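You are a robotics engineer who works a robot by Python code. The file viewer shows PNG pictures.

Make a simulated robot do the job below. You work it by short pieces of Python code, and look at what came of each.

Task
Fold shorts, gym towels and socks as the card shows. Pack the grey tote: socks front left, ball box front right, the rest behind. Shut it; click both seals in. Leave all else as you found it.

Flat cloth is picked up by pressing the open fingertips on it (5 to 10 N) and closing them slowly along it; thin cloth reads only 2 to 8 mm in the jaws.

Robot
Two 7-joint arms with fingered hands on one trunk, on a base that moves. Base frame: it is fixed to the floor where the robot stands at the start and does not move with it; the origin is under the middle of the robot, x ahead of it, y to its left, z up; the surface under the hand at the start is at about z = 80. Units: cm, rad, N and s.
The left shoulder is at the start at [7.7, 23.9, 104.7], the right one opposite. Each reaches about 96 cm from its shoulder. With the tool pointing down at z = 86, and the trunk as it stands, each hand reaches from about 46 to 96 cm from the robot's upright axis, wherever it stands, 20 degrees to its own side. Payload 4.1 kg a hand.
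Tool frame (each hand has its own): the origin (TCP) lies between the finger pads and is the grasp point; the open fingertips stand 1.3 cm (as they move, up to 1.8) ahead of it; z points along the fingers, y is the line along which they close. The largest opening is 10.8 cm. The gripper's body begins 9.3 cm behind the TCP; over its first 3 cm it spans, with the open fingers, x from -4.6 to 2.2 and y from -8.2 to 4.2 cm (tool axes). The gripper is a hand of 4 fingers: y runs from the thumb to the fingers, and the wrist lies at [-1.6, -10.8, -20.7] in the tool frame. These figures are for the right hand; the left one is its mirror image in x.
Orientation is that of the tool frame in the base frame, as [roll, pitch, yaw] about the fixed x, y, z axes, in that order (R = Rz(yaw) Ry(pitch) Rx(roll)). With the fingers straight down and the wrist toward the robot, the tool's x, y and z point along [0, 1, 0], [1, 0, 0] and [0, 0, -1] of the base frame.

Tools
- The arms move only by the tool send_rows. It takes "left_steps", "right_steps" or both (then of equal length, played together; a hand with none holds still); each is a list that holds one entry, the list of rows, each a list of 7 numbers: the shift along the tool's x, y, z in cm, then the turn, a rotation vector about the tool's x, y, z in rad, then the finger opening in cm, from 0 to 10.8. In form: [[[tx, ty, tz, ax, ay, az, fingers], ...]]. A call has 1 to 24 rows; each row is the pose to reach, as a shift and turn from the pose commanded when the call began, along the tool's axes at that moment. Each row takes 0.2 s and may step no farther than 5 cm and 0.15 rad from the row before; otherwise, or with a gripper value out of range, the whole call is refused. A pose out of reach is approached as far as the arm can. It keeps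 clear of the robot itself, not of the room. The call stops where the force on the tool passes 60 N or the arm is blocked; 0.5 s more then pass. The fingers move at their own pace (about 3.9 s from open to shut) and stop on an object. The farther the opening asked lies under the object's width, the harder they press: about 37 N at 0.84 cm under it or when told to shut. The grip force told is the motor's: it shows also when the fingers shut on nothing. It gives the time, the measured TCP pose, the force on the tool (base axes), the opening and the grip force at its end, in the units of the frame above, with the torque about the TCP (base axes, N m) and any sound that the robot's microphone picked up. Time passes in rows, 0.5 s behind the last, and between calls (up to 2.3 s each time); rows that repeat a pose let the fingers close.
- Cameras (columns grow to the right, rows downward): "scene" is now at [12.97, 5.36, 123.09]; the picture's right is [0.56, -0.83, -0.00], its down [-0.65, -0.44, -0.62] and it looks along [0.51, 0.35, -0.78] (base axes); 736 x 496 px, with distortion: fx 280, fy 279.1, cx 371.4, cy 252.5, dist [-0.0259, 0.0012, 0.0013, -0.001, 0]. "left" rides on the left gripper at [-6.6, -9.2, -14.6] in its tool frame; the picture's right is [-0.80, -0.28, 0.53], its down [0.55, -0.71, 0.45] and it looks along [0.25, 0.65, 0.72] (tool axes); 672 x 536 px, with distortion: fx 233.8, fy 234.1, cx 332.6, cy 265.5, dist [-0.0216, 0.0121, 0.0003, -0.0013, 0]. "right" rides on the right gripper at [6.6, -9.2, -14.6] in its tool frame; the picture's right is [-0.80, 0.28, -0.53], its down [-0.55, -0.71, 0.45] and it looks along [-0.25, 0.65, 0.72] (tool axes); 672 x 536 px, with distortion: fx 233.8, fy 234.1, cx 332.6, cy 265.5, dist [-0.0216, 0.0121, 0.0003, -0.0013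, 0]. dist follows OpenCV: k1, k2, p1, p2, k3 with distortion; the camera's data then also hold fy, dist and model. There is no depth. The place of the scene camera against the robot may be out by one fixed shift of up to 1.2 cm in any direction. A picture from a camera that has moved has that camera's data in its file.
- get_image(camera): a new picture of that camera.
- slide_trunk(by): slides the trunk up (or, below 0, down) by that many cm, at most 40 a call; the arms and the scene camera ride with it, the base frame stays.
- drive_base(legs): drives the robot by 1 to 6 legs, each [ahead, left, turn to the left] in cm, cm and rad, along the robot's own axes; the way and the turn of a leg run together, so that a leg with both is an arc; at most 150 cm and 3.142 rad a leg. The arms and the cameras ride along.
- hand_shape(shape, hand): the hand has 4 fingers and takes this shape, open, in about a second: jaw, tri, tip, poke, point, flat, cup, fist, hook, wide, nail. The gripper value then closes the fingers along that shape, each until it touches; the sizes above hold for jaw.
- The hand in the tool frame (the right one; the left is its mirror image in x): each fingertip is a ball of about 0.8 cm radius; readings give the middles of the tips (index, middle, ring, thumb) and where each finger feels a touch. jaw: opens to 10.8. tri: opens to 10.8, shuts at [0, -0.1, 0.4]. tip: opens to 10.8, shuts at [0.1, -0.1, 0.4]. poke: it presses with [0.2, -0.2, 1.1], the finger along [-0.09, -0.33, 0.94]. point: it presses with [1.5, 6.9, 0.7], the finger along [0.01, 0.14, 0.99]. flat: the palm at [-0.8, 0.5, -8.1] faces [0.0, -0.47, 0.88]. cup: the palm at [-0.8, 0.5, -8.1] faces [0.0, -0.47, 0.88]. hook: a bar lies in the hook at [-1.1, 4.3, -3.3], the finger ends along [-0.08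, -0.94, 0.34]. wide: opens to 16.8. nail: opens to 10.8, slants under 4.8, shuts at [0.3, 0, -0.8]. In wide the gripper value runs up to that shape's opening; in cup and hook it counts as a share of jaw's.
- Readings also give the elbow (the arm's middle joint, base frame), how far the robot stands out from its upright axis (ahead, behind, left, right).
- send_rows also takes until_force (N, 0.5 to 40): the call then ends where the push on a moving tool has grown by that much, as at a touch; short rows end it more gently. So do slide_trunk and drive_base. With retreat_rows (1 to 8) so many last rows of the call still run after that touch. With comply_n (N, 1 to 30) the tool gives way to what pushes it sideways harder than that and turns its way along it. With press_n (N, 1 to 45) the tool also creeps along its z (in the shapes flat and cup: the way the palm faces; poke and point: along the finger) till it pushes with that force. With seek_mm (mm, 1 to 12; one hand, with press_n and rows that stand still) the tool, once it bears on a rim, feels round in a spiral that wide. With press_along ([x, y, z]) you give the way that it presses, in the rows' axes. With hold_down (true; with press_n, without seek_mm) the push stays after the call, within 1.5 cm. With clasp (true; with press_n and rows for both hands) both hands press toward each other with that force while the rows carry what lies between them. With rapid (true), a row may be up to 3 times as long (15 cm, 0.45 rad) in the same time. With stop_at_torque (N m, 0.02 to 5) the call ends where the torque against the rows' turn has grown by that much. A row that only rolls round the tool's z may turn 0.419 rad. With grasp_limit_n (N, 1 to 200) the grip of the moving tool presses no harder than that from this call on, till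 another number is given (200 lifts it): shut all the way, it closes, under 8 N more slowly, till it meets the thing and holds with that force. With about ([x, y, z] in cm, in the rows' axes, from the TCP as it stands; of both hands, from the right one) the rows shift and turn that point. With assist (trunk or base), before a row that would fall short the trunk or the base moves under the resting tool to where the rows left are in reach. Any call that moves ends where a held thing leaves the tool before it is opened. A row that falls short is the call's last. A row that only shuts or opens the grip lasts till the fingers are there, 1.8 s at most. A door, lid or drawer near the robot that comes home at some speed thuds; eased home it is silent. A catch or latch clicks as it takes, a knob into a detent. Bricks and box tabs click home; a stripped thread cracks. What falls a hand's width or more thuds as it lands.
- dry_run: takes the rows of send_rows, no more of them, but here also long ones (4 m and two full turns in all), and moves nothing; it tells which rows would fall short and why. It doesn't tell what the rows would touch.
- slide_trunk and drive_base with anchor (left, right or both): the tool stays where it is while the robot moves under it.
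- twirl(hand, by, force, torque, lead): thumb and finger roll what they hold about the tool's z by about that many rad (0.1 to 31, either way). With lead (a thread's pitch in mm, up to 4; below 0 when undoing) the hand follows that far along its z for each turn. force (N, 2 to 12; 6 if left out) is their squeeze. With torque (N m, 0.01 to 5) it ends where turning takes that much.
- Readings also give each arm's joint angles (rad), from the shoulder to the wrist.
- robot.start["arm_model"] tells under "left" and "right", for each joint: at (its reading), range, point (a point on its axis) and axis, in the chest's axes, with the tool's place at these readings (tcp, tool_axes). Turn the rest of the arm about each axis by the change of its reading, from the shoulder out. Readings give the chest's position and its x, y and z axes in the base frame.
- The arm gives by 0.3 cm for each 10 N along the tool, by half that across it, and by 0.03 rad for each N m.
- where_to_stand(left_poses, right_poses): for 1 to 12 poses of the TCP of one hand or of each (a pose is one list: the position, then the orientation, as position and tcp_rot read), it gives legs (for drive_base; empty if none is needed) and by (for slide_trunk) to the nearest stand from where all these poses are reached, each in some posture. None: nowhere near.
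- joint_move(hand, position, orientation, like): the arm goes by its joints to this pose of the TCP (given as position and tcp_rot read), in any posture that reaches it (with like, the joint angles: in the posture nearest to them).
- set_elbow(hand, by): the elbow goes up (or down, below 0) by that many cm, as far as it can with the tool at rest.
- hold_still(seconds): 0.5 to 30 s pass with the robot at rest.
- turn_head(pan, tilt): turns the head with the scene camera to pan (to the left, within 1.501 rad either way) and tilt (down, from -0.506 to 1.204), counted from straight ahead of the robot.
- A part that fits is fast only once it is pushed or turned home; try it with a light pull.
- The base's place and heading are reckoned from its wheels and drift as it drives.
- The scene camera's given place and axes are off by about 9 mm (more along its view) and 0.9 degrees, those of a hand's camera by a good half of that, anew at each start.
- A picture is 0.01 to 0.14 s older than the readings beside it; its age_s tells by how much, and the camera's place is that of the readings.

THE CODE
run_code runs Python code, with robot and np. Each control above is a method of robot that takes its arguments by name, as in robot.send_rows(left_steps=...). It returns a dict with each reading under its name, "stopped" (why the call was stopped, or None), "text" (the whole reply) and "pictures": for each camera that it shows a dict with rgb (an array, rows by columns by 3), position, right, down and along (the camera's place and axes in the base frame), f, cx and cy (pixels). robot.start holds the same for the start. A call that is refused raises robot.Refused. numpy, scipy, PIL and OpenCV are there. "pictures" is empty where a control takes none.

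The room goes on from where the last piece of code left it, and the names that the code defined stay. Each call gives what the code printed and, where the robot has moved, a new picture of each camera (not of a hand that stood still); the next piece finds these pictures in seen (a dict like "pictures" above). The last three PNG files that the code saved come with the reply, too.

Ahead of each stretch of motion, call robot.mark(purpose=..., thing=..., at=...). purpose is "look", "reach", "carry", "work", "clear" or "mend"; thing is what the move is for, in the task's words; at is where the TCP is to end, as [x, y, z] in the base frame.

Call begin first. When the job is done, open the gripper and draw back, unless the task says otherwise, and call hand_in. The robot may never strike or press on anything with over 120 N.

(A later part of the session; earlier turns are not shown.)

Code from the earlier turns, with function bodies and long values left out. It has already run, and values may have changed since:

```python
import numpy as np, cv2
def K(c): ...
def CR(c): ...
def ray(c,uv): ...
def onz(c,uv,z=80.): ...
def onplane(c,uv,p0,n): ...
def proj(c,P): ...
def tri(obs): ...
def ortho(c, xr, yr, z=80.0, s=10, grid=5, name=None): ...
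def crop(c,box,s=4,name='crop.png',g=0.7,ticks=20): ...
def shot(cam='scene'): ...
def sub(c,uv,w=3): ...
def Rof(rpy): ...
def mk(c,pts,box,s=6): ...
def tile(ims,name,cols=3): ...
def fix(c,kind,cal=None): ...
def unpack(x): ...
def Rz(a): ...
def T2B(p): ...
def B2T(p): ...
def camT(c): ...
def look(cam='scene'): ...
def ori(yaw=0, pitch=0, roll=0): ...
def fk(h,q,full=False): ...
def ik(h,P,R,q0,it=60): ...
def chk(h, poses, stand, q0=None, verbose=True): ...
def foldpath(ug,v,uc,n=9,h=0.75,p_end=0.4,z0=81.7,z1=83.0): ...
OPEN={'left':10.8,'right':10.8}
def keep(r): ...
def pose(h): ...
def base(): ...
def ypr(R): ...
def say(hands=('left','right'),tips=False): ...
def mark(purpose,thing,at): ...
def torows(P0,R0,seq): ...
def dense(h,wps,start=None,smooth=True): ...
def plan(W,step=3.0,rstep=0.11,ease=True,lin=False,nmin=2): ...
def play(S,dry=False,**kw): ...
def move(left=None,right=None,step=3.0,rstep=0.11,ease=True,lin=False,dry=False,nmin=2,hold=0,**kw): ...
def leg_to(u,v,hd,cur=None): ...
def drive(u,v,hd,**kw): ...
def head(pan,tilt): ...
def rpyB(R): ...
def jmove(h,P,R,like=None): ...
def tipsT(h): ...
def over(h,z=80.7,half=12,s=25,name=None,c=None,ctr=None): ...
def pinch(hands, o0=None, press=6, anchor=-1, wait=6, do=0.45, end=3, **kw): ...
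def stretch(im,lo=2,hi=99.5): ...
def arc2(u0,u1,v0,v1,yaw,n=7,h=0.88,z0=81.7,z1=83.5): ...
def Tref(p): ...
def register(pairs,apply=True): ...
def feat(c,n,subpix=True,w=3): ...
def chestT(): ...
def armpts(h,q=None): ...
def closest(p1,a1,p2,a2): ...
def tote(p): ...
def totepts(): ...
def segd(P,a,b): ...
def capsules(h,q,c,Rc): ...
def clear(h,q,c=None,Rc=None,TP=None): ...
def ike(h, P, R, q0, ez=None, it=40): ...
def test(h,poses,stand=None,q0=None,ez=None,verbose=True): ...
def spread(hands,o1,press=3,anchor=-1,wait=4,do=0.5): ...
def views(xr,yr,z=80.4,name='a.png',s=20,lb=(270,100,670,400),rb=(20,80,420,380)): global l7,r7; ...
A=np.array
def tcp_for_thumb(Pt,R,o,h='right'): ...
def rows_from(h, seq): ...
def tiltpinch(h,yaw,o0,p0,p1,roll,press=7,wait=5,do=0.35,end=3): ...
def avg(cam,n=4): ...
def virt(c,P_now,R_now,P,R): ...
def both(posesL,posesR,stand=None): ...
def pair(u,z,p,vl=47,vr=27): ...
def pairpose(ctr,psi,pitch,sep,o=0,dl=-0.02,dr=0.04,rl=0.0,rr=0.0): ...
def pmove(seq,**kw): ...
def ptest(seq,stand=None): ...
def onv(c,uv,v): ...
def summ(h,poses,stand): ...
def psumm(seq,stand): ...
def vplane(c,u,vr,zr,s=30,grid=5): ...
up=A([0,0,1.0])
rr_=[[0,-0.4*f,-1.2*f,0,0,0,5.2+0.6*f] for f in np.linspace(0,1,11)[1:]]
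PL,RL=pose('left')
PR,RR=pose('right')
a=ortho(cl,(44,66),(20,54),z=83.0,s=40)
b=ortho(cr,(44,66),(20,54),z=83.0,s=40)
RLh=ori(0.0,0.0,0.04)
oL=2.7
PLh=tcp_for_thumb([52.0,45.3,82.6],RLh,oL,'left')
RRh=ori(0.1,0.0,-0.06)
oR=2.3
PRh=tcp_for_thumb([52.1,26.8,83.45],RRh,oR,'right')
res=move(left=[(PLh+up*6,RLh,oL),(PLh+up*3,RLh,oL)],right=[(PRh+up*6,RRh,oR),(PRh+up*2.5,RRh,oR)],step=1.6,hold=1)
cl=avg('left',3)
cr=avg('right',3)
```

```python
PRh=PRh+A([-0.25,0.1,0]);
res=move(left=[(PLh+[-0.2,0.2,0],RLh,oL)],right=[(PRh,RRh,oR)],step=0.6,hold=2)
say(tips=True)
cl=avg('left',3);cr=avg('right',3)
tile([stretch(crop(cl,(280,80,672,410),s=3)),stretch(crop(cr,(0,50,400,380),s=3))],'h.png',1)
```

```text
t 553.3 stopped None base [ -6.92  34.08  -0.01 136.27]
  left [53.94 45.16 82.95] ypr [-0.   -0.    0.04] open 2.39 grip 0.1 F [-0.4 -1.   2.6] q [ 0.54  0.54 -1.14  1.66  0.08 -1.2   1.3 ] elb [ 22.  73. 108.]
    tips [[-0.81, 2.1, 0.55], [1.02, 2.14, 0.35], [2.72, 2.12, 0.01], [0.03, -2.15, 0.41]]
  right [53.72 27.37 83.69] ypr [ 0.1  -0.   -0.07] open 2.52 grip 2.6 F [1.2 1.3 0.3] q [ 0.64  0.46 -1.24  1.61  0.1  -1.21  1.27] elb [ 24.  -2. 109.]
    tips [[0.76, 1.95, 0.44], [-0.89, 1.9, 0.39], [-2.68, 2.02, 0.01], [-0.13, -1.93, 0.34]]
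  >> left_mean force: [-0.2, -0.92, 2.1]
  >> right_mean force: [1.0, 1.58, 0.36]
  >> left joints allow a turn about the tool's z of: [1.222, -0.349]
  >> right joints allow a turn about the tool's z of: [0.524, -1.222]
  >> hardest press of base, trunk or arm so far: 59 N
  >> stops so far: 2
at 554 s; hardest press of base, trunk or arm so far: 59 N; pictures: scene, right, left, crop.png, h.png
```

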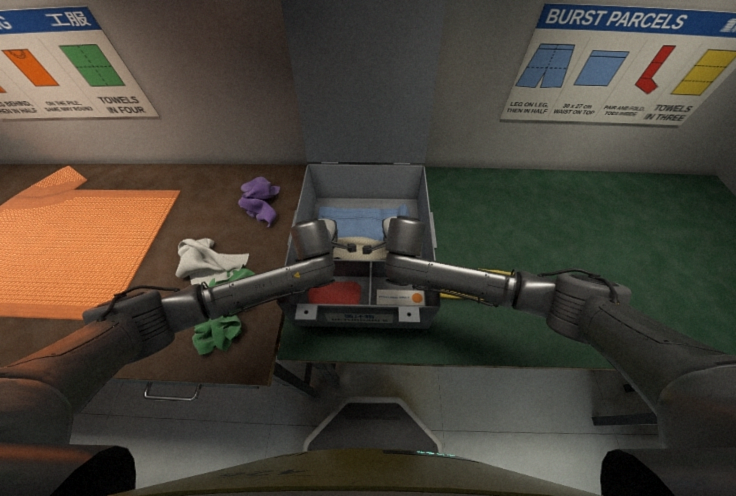

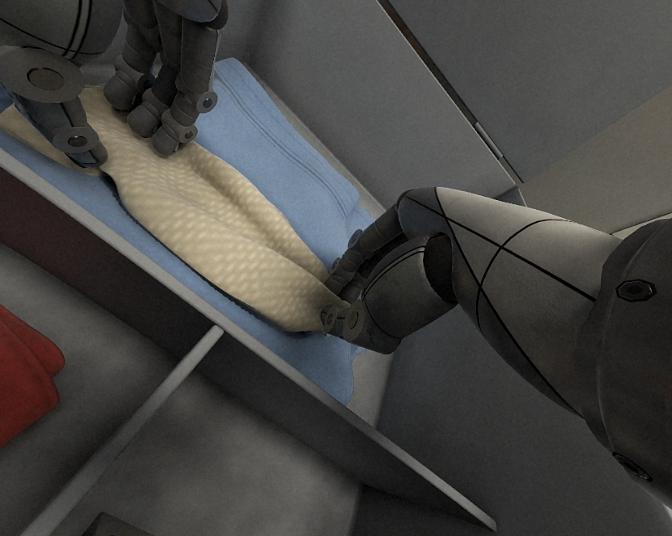

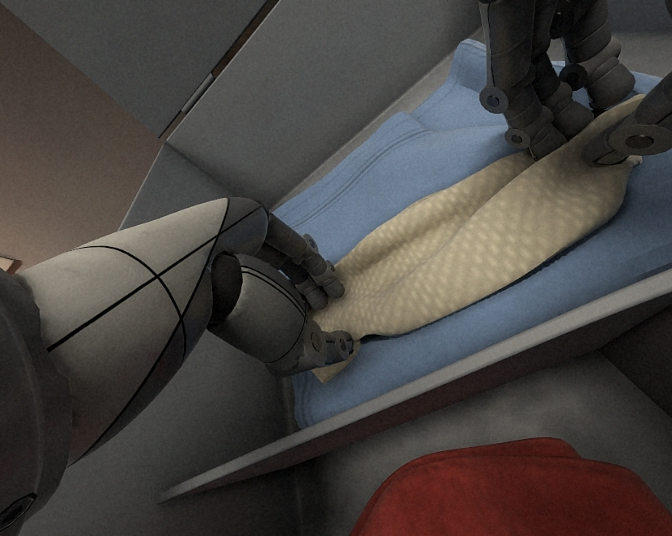

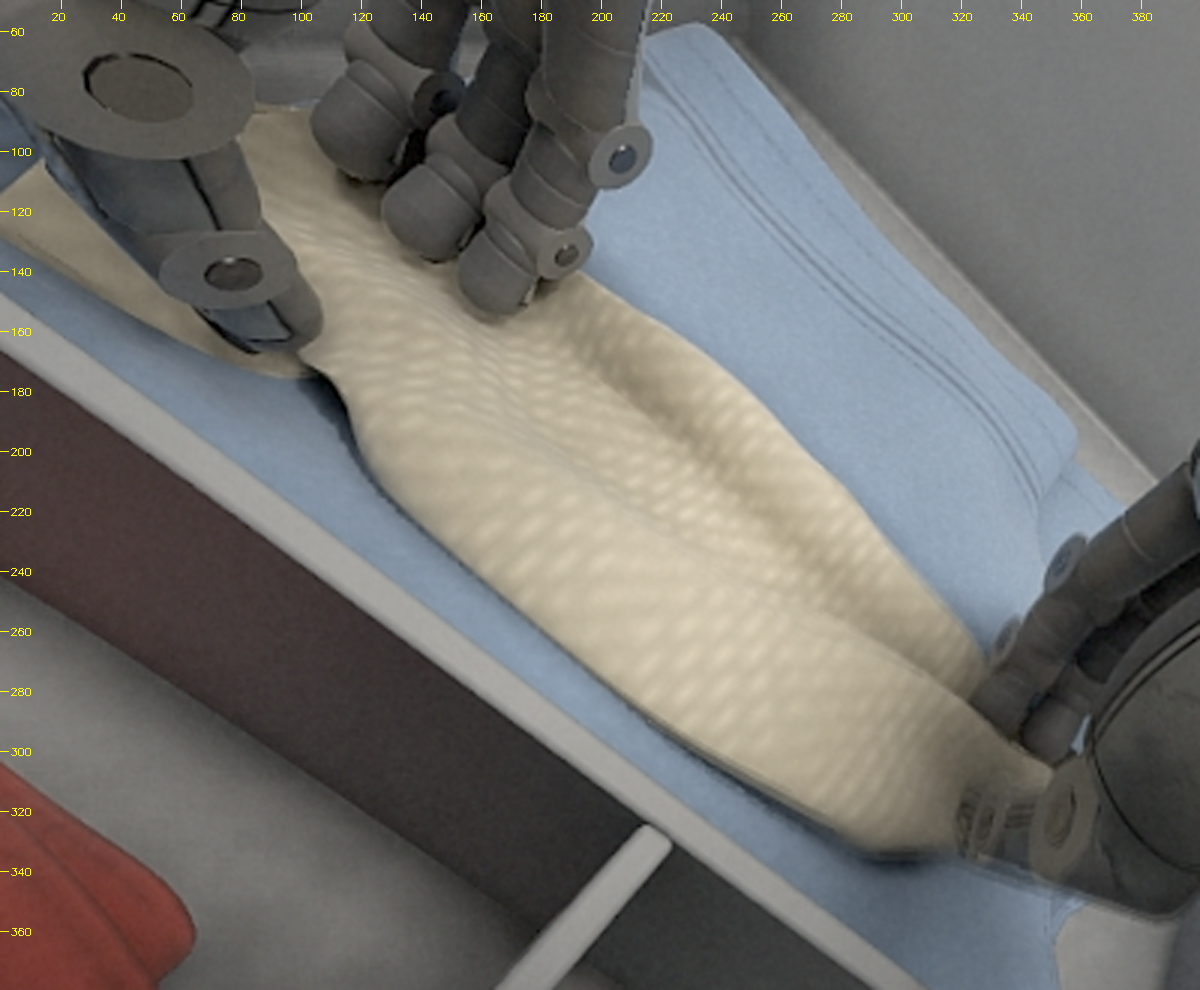

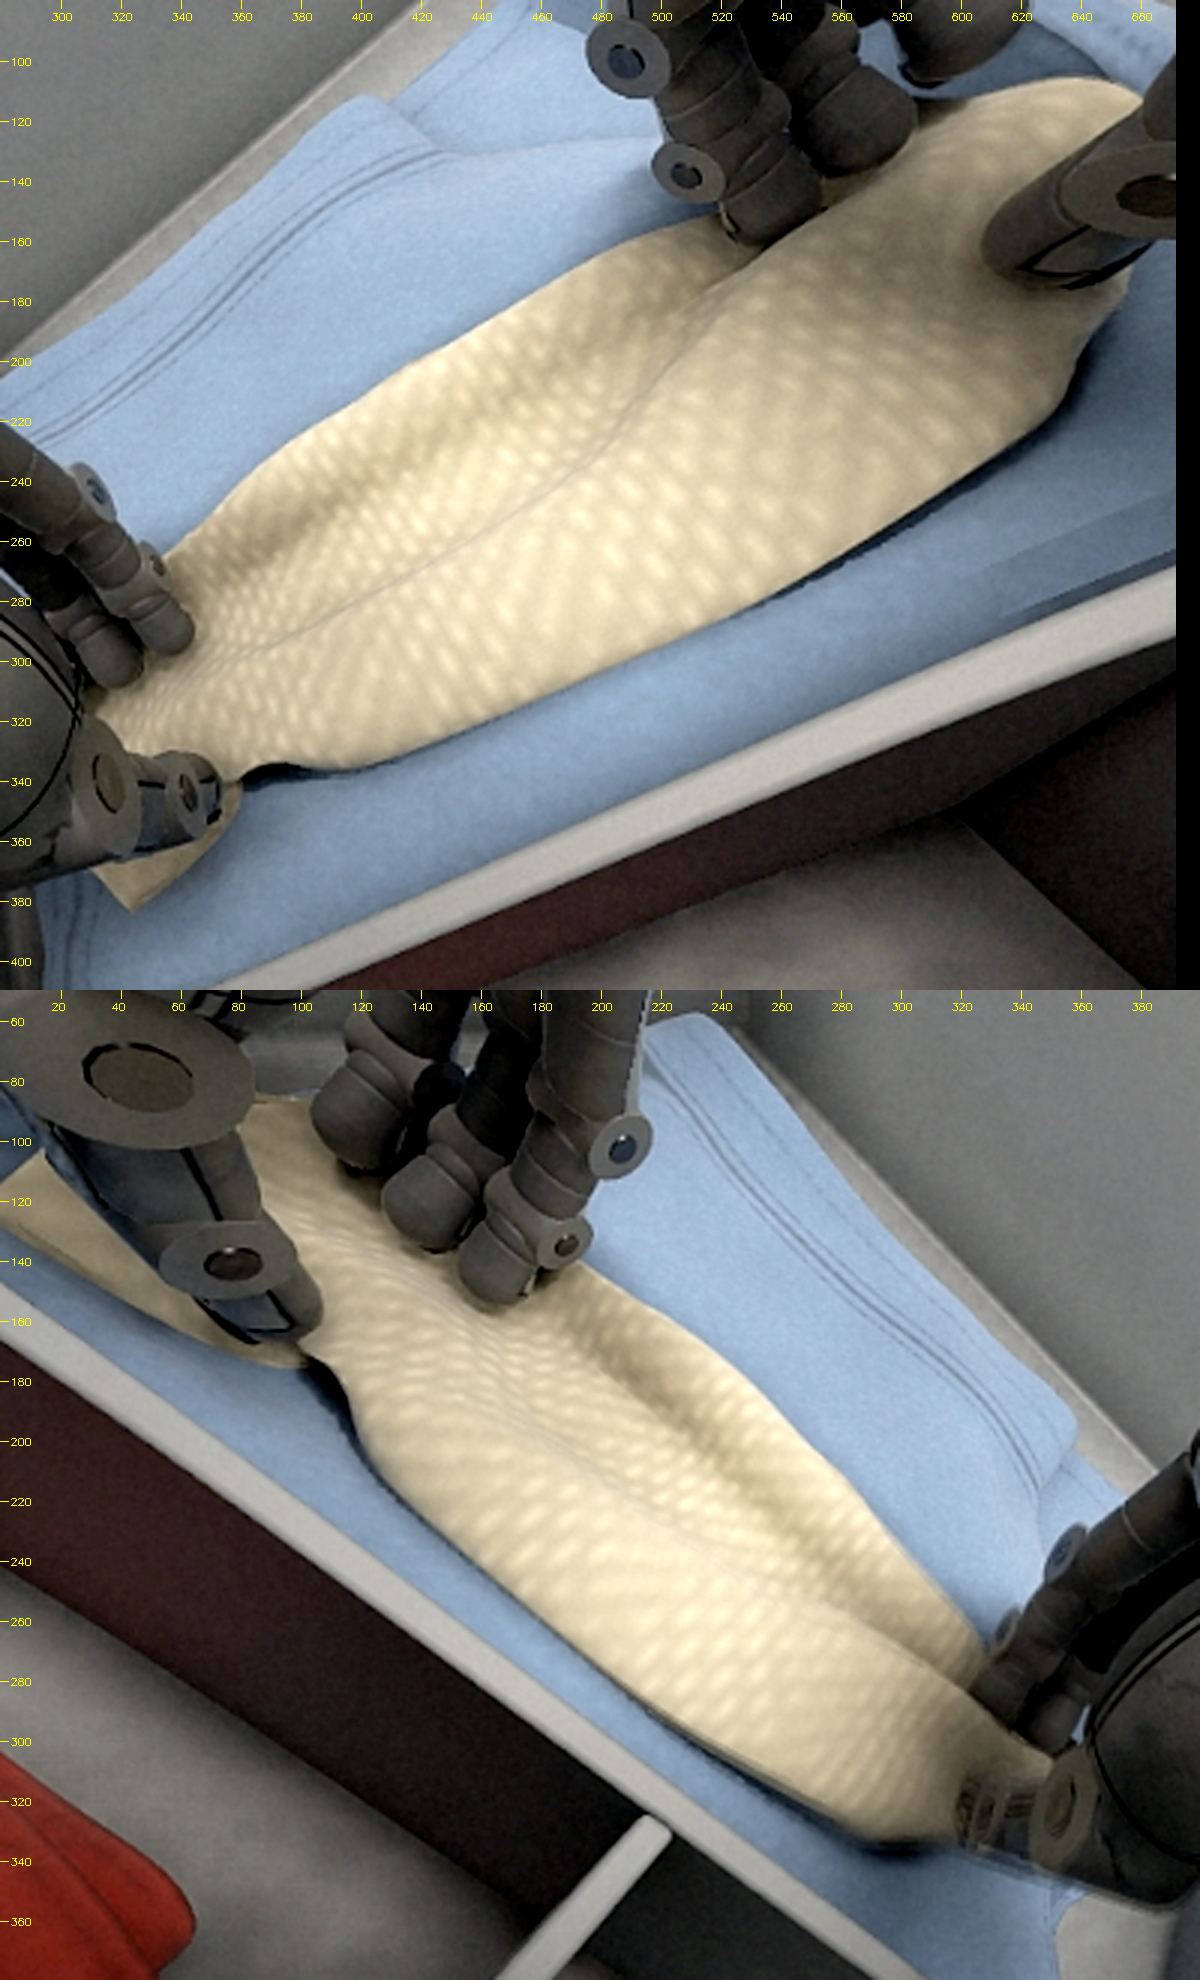

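```python
mark('mend','white gym towel',[54.8,36.2,83.3])
fs=np.linspace(0,1,13)[1:]
rl_=[[0,0.7*f,0,0,0,0,oL+3.2*f] for f in fs];rr_=[[0,1.0*f,0,0,0,0,oR+4.2*f] for f in fs]
rl_+=[rl_[-1]]*2;rr_+=[rr_[-1]]*2
res=robot.send_rows(left_steps=[[list(map(float,x)) for x in rl_]],right_steps=[[list(map(float,x)) for x in rr_]]);keep(res);OPEN['left']=oL+3.2;OPEN['right']=oR+4.2
say(tips=True)
cl=avg('left',2);cr=avg('right',2)
tile([stretch(crop(cl,(280,80,672,410),s=3)),stretch(crop(cr,(0,50,400,380),s=3))],'h.png',1)
```

```text
t 561.2 stopped None base [ -6.92  34.08  -0.01 136.27]
  left [54.6  45.23 82.94] ypr [-0.   -0.    0.04] open 6.03 grip 0.0 F [-1.3 -0.6  1.4] q [ 0.55  0.54 -1.13  1.64  0.08 -1.19  1.29] elb [ 23.  73. 108.]
    tips [[-0.89, 3.76, 0.39], [0.98, 3.8, 0.45], [2.81, 3.81, 0.01], [0.43, -3.79, 0.29]]
  right [54.75 27.47 83.69] ypr [ 0.1  -0.   -0.07] open 6.37 grip 0.0 F [1.7 1.7 0.8] q [ 0.65  0.45 -1.23  1.58  0.12 -1.2   1.26] elb [ 25.  -2. 109.]
    tips [[0.9, 3.99, 0.3], [-0.95, 4.03, 0.38], [-2.75, 4.07, 0.04], [-0.37, -4.04, 0.29]]
  >> left_mean force: [-1.58, -0.8, 1.44]
  >> right_mean force: [1.44, 1.81, 0.72]
  >> left joints allow a turn about the tool's z of: [1.222, -0.349]
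  >> right joints allow a turn about the tool's z of: [0.524, -1.047]
  >> hardest press of base, trunk or arm so far: 59 N
  >> stops so far: 2
at 561 s; hardest press of base, trunk or arm so far: 59 N; pictures: scene, right, left, crop.png, h.png
```

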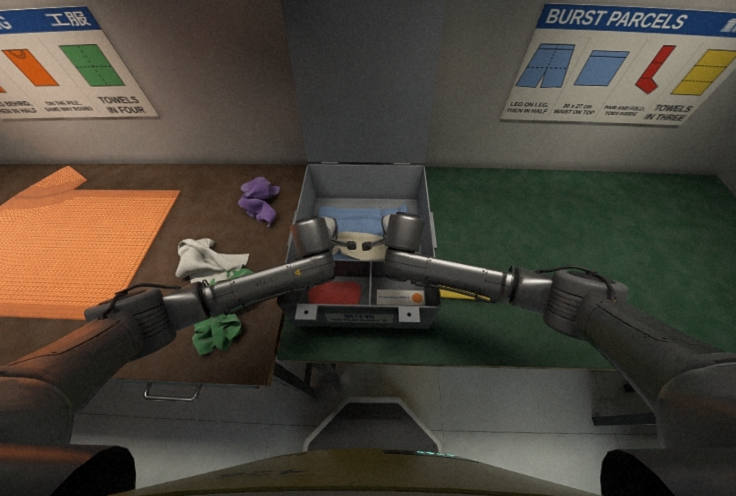

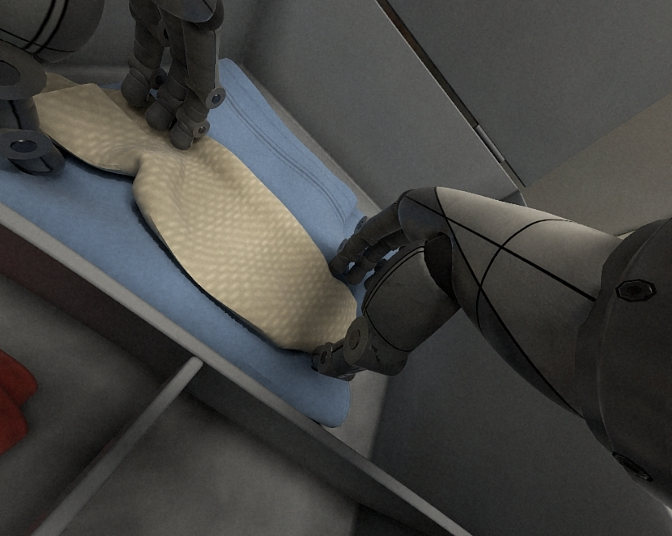

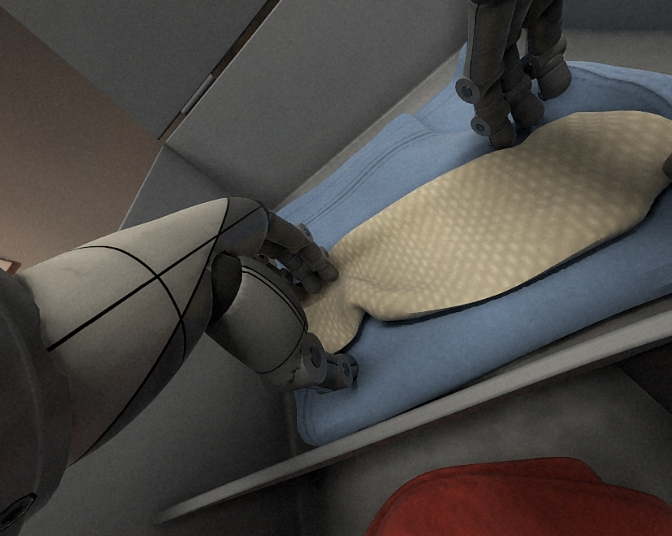

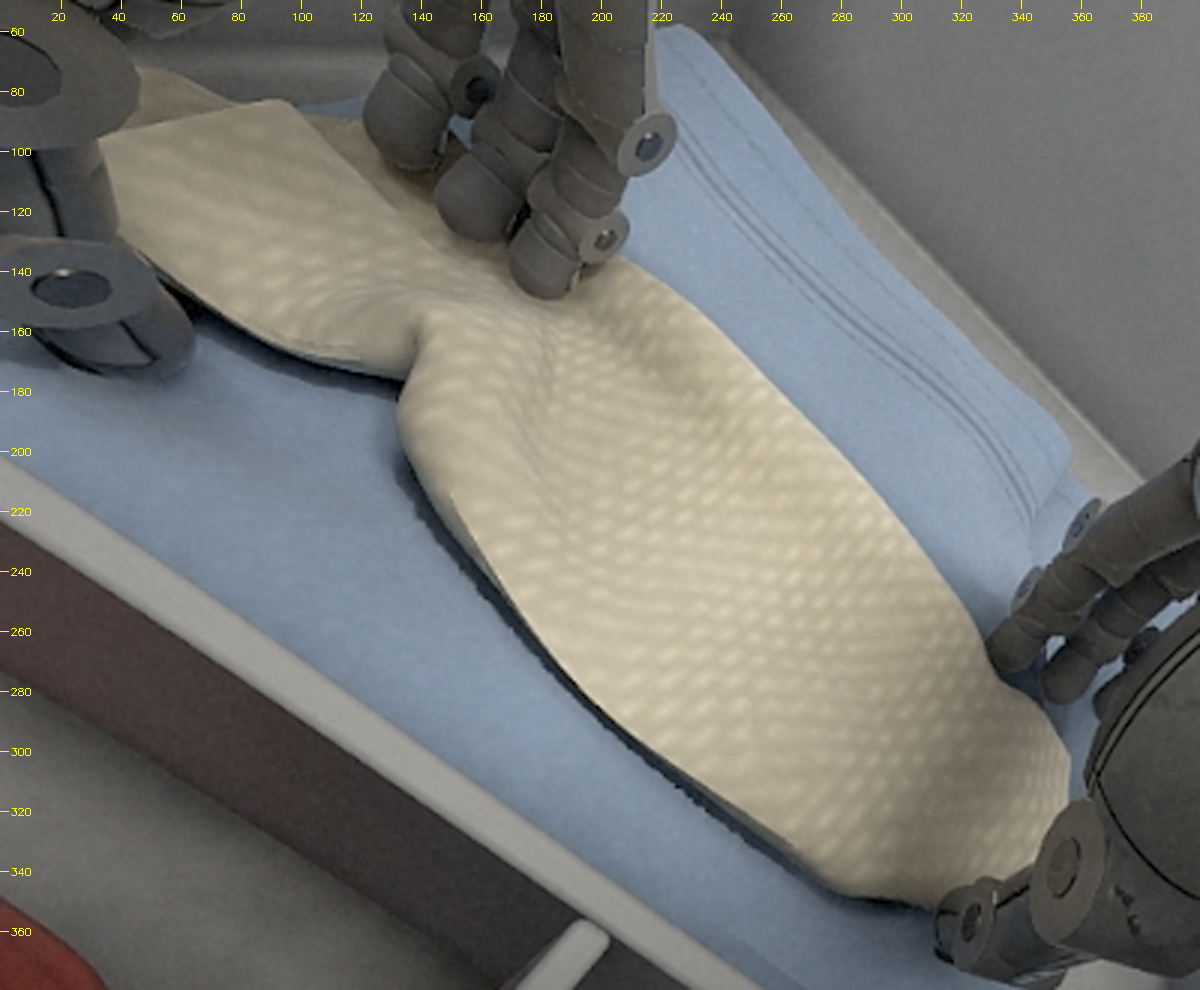

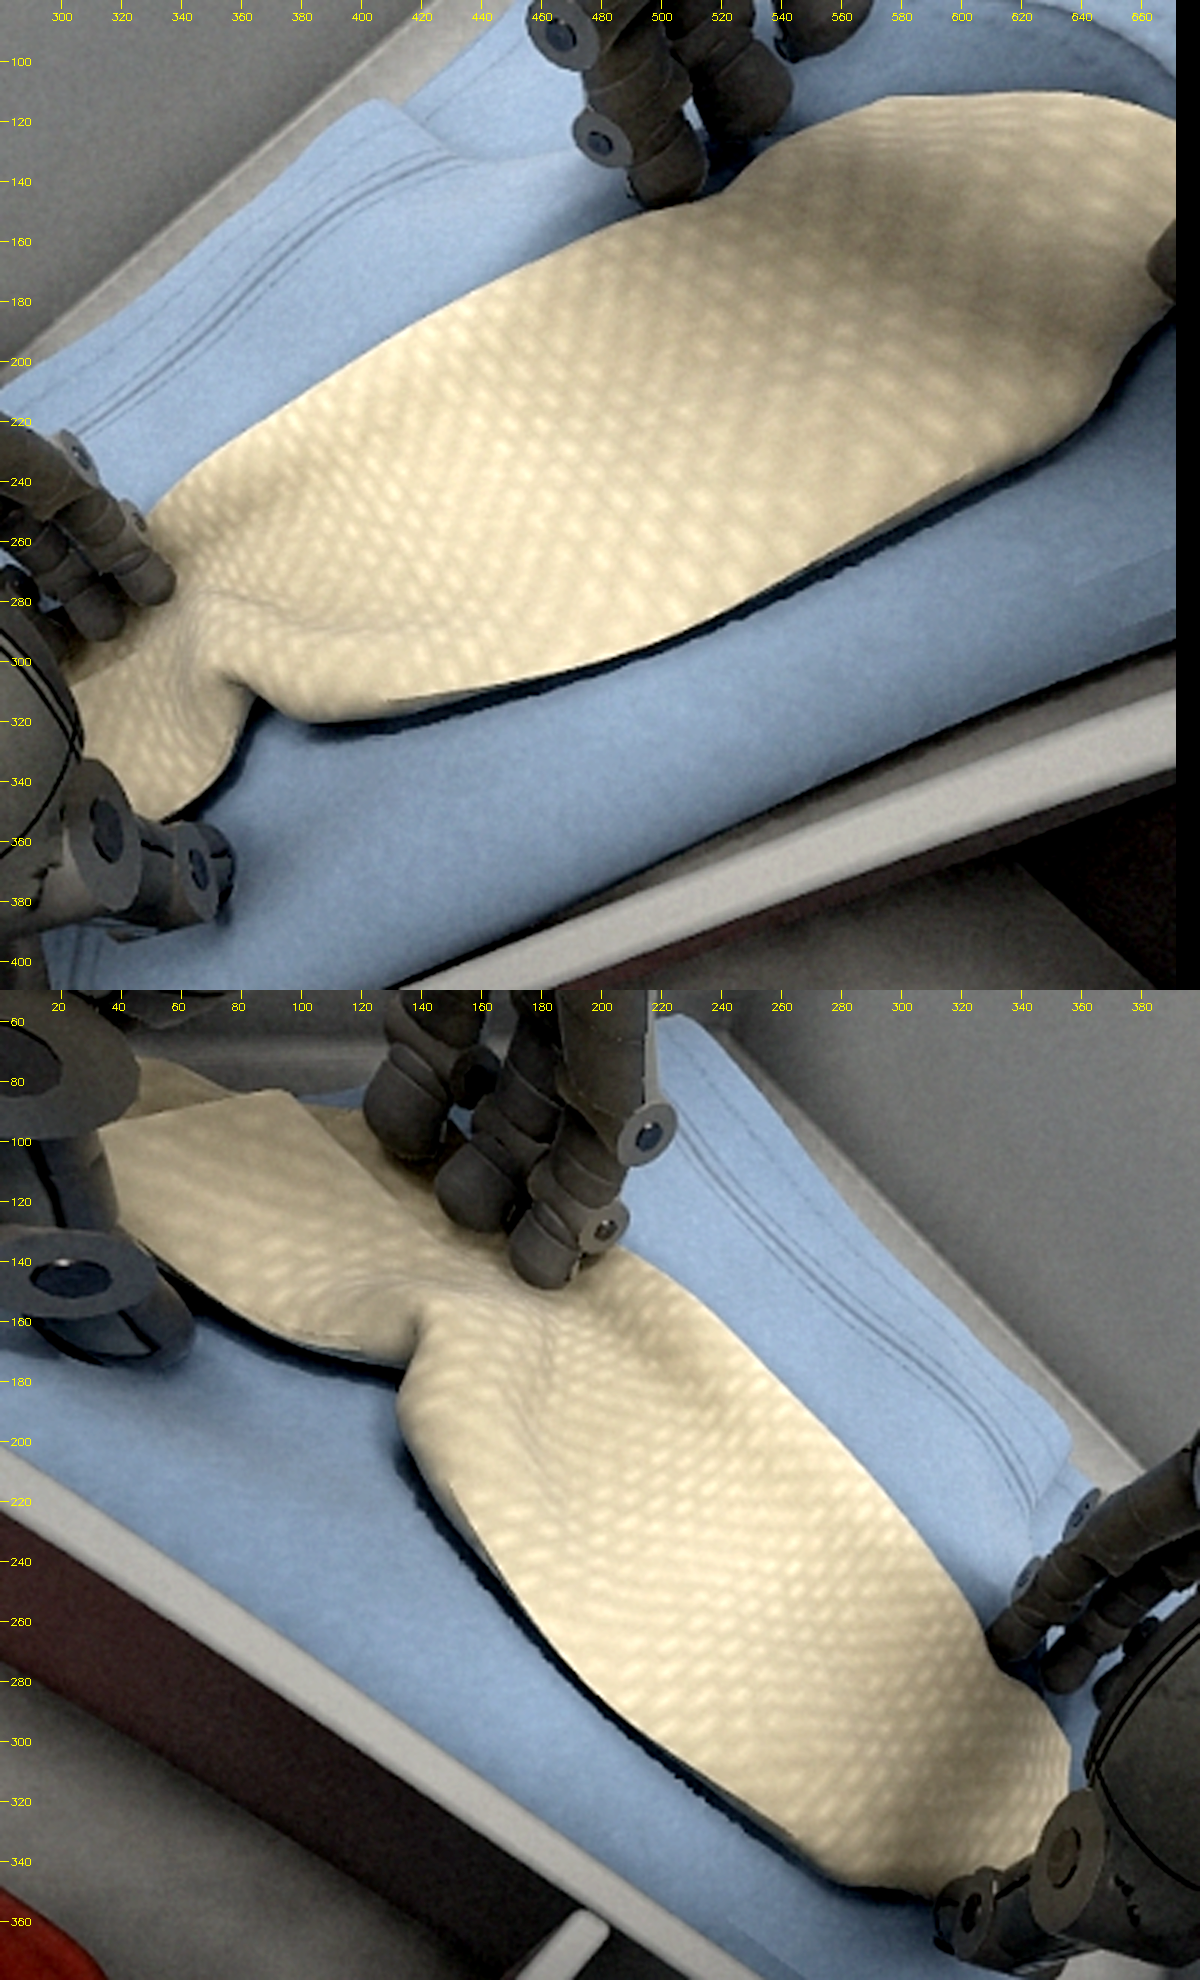

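```python
PL,RL=pose('left');PR,RR=pose('right')
mark('clear','white gym towel',[54,35,98])
res=move(left=[(PL+[0,0,3],RL,6.0),(A([54.5,44.0,98]),ori(0,0.05,0),6.0)],right=[(PR+[0,0,3],RR,6.4),(A([54,27,98]),ori(0,0.05,0),6.0)],step=2.0)
say()
cl=avg('left',6);cr=avg('right',6)
a=ortho(cl,(44,66),(20,54),z=83.0,s=40);b=ortho(cr,(44,66),(20,54),z=83.0,s=40)
tile([stretch(a),stretch(b)],'o.png',1)
```

```text
t 563.7 stopped None base [ -6.92  34.08  -0.01 136.29]
  left [54.54 43.88 97.95] ypr [-0.    0.05  0.  ] open 6.03 grip 0.0 F [-0.7 -1.5 -1.8] q [ 0.65  0.62 -1.03  1.99  0.21 -1.49  1.28] elb [ 26.  75. 112.]
  right [53.96 26.94 97.97] ypr [0.   0.05 0.  ] open 6.11 grip 0.0 F [-0.2  0.3  0.6] q [ 0.72  0.54 -1.1   1.95  0.21 -1.51  1.31] elb [ 27.  -5. 112.]
  >> left joints allow a turn about the tool's z of: [4.363, -0.349]
  >> right joints allow a turn about the tool's z of: [0.524, -4.363]
  >> hardest press of base, trunk or arm so far: 59 N
  >> stops so far: 2
at 564 s; hardest press of base, trunk or arm so far: 59 N; pictures: scene, right, left, o.png
```

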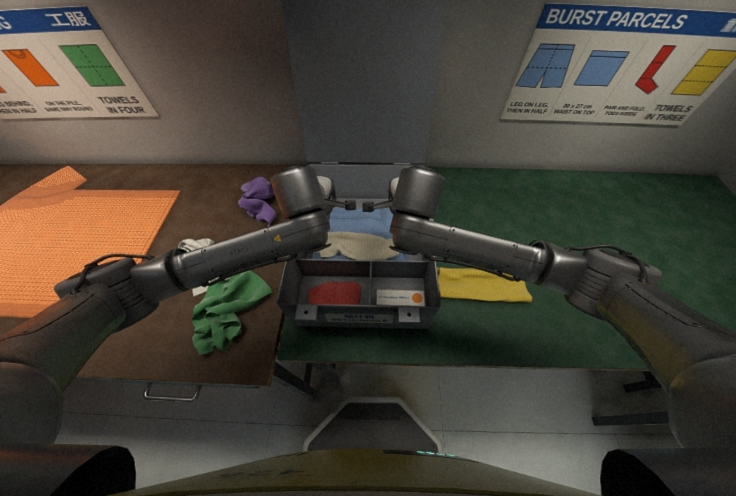

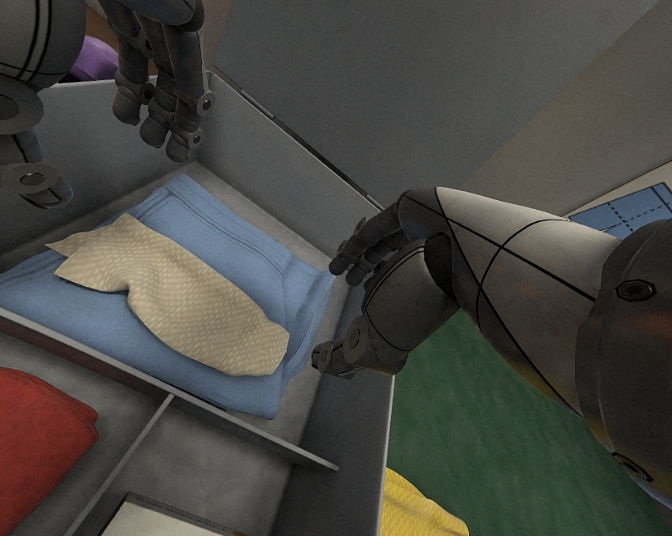

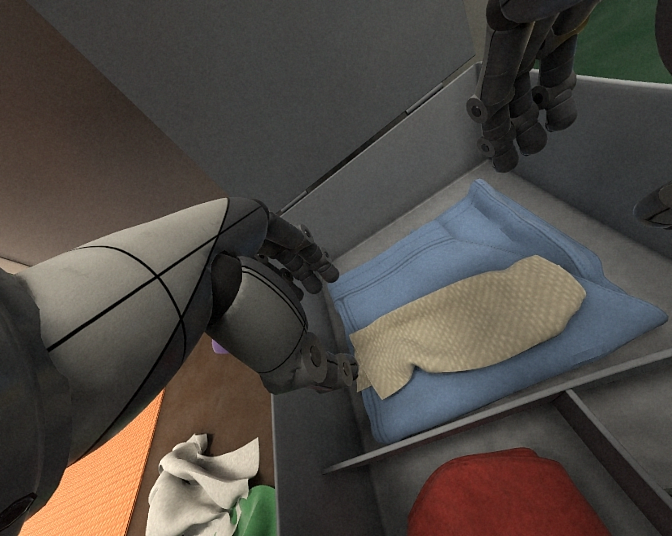

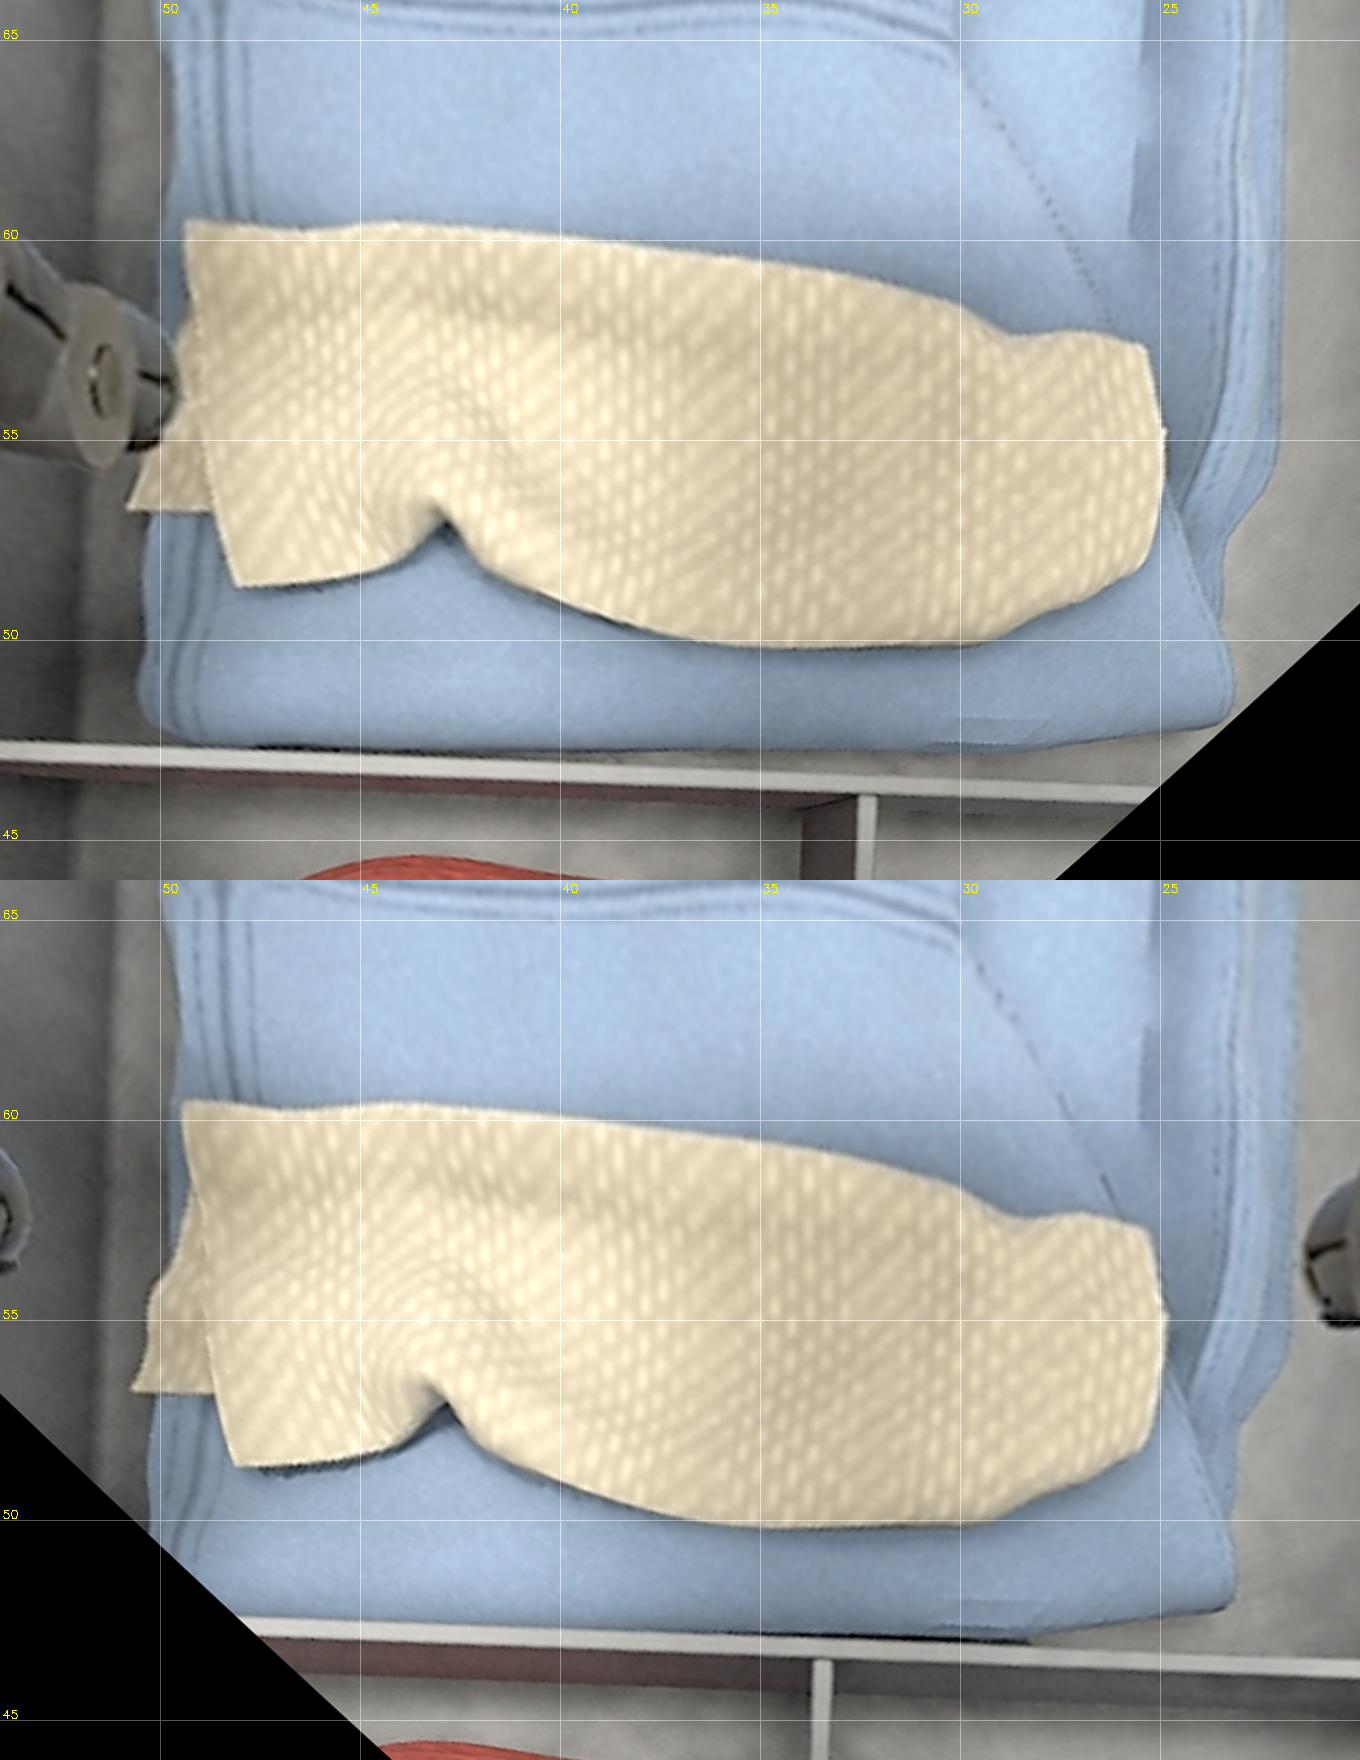

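```python
cs=avg('scene',8)
a=ortho(cs,(30,56),(-16,22),z=80.7,s=35)
tile([stretch(a)],'o.png',1)
```

```text
at 564 s; hardest press of base, trunk or arm so far: 59 N; pictures: o.png
```

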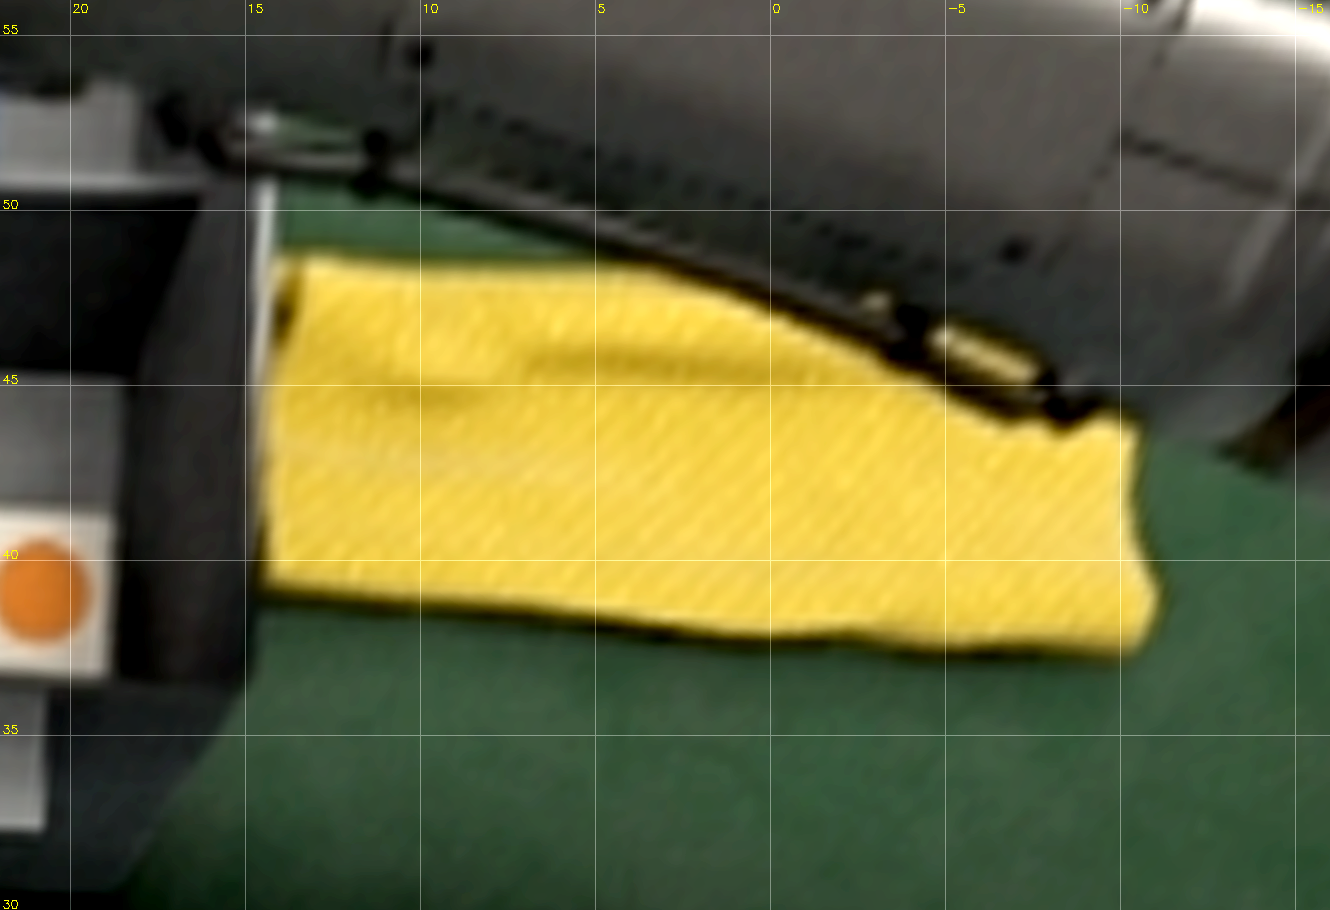

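```python
for stand in [(-18,1,0,136.3),(-18,3,0,136.3),(-21,1,0,136.3)]:
    psumm([pairpose([40,1.5,95],-0.06,0.05,17),pairpose([40,1.5,81.3],-0.06,0.08,17),pairpose([47,1.5,81.3],-0.06,0.0,17)],stand)
mark('reach','yellow gym towel',[40,1.5,102])
res=pmove([pairpose([52.5,34.5,102],-0.05,0.05,17,4.0)],step=2.0)
res=drive(-19,1.5,0.0)
say()
```

```text
(-18, 1, 0, 136.3) L 0.0/0.54/6.5 0.0/0.89/2.4 0.0/0.86/1.4 | R 0.0/0.50/18.8 0.0/0.82/5.1 0.0/0.83/5.1
(-18, 3, 0, 136.3) L 0.0/0.56/6.5 0.0/0.88/2.4 0.0/0.82/1.2 | R 0.0/0.51/18.8 0.0/0.85/5.1 0.0/0.87/5.1
(-21, 1, 0, 136.3) L 0.0/0.63/6.5 0.0/0.89/2.4 0.0/0.82/1.8 | R 0.0/0.56/18.8 0.0/0.86/5.1 0.0/0.80/5.1
t 567.7 stopped None base [-18.8    2.63  -0.   136.29]
  left [ 40.71  12.4  101.86] ypr [-0.06  0.05 -0.  ] open 3.95 grip 0.0 F [-1.1 -1.7 -1. ] q [ 0.68  0.64 -1.    2.1   0.27 -1.56  1.23] elb [ 14.  44. 114.]
  right [ 40.01  -4.59 102.02] ypr [-0.    0.05 -0.  ] open 4.08 grip 0.1 F [-0.1  2.   0.7] q [ 0.73  0.56 -1.06  2.08  0.23 -1.64  1.32] elb [ 15. -37. 113.]
  >> hardest press of base, trunk or arm so far: 59 N
  >> stops so far: 2
at 568 s; hardest press of base, trunk or arm so far: 59 N; pictures: scene, right, left
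```

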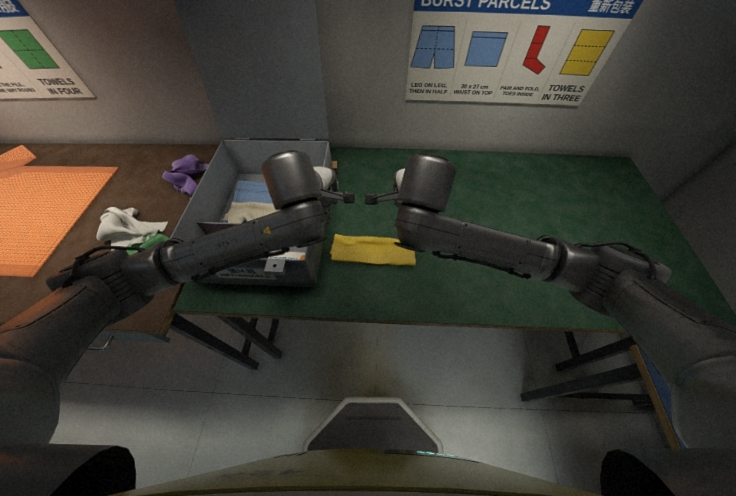

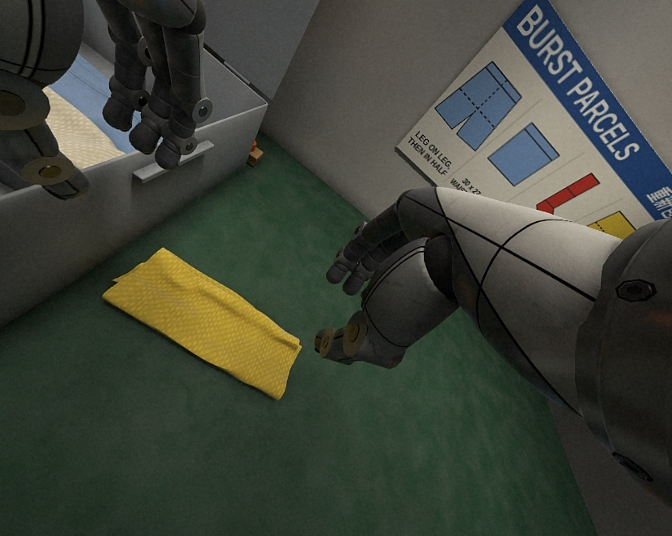

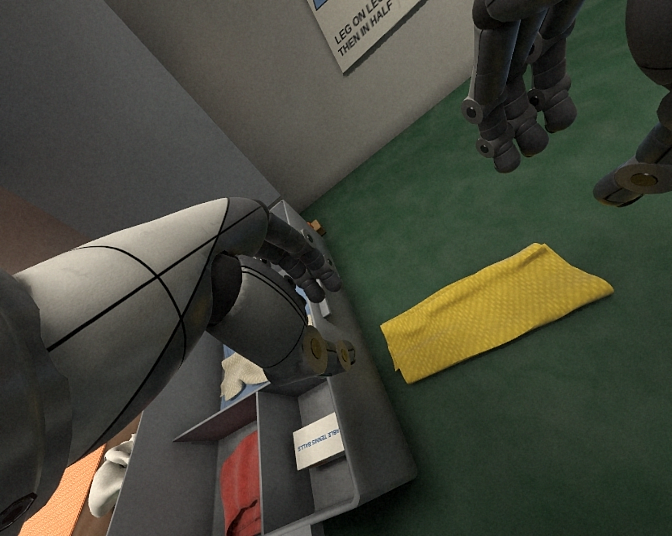

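```python
cl=avg('left',8);cr=avg('right',8)
def gray(im):
    g=im[...,1].astype(float);g=np.clip((g-70)/(175-70),0,1)*255;return np.dstack([g]*3).astype(np.uint8)
a=ortho(cl,(34,52),(-14,20),z=80.6,s=45);b=ortho(cr,(34,52),(-14,20),z=80.6,s=45)
tile([stretch(a),stretch(b)],'o.png',1)
tile([stretch(crop(cl,(370,230,625,395),s=5)),stretch(crop(cr,(90,235,320,410),s=5))],'h.png',1)
```

```text
at 568 s; hardest press of base, trunk or arm so far: 59 N; pictures: o.png, crop.png, h.png
```

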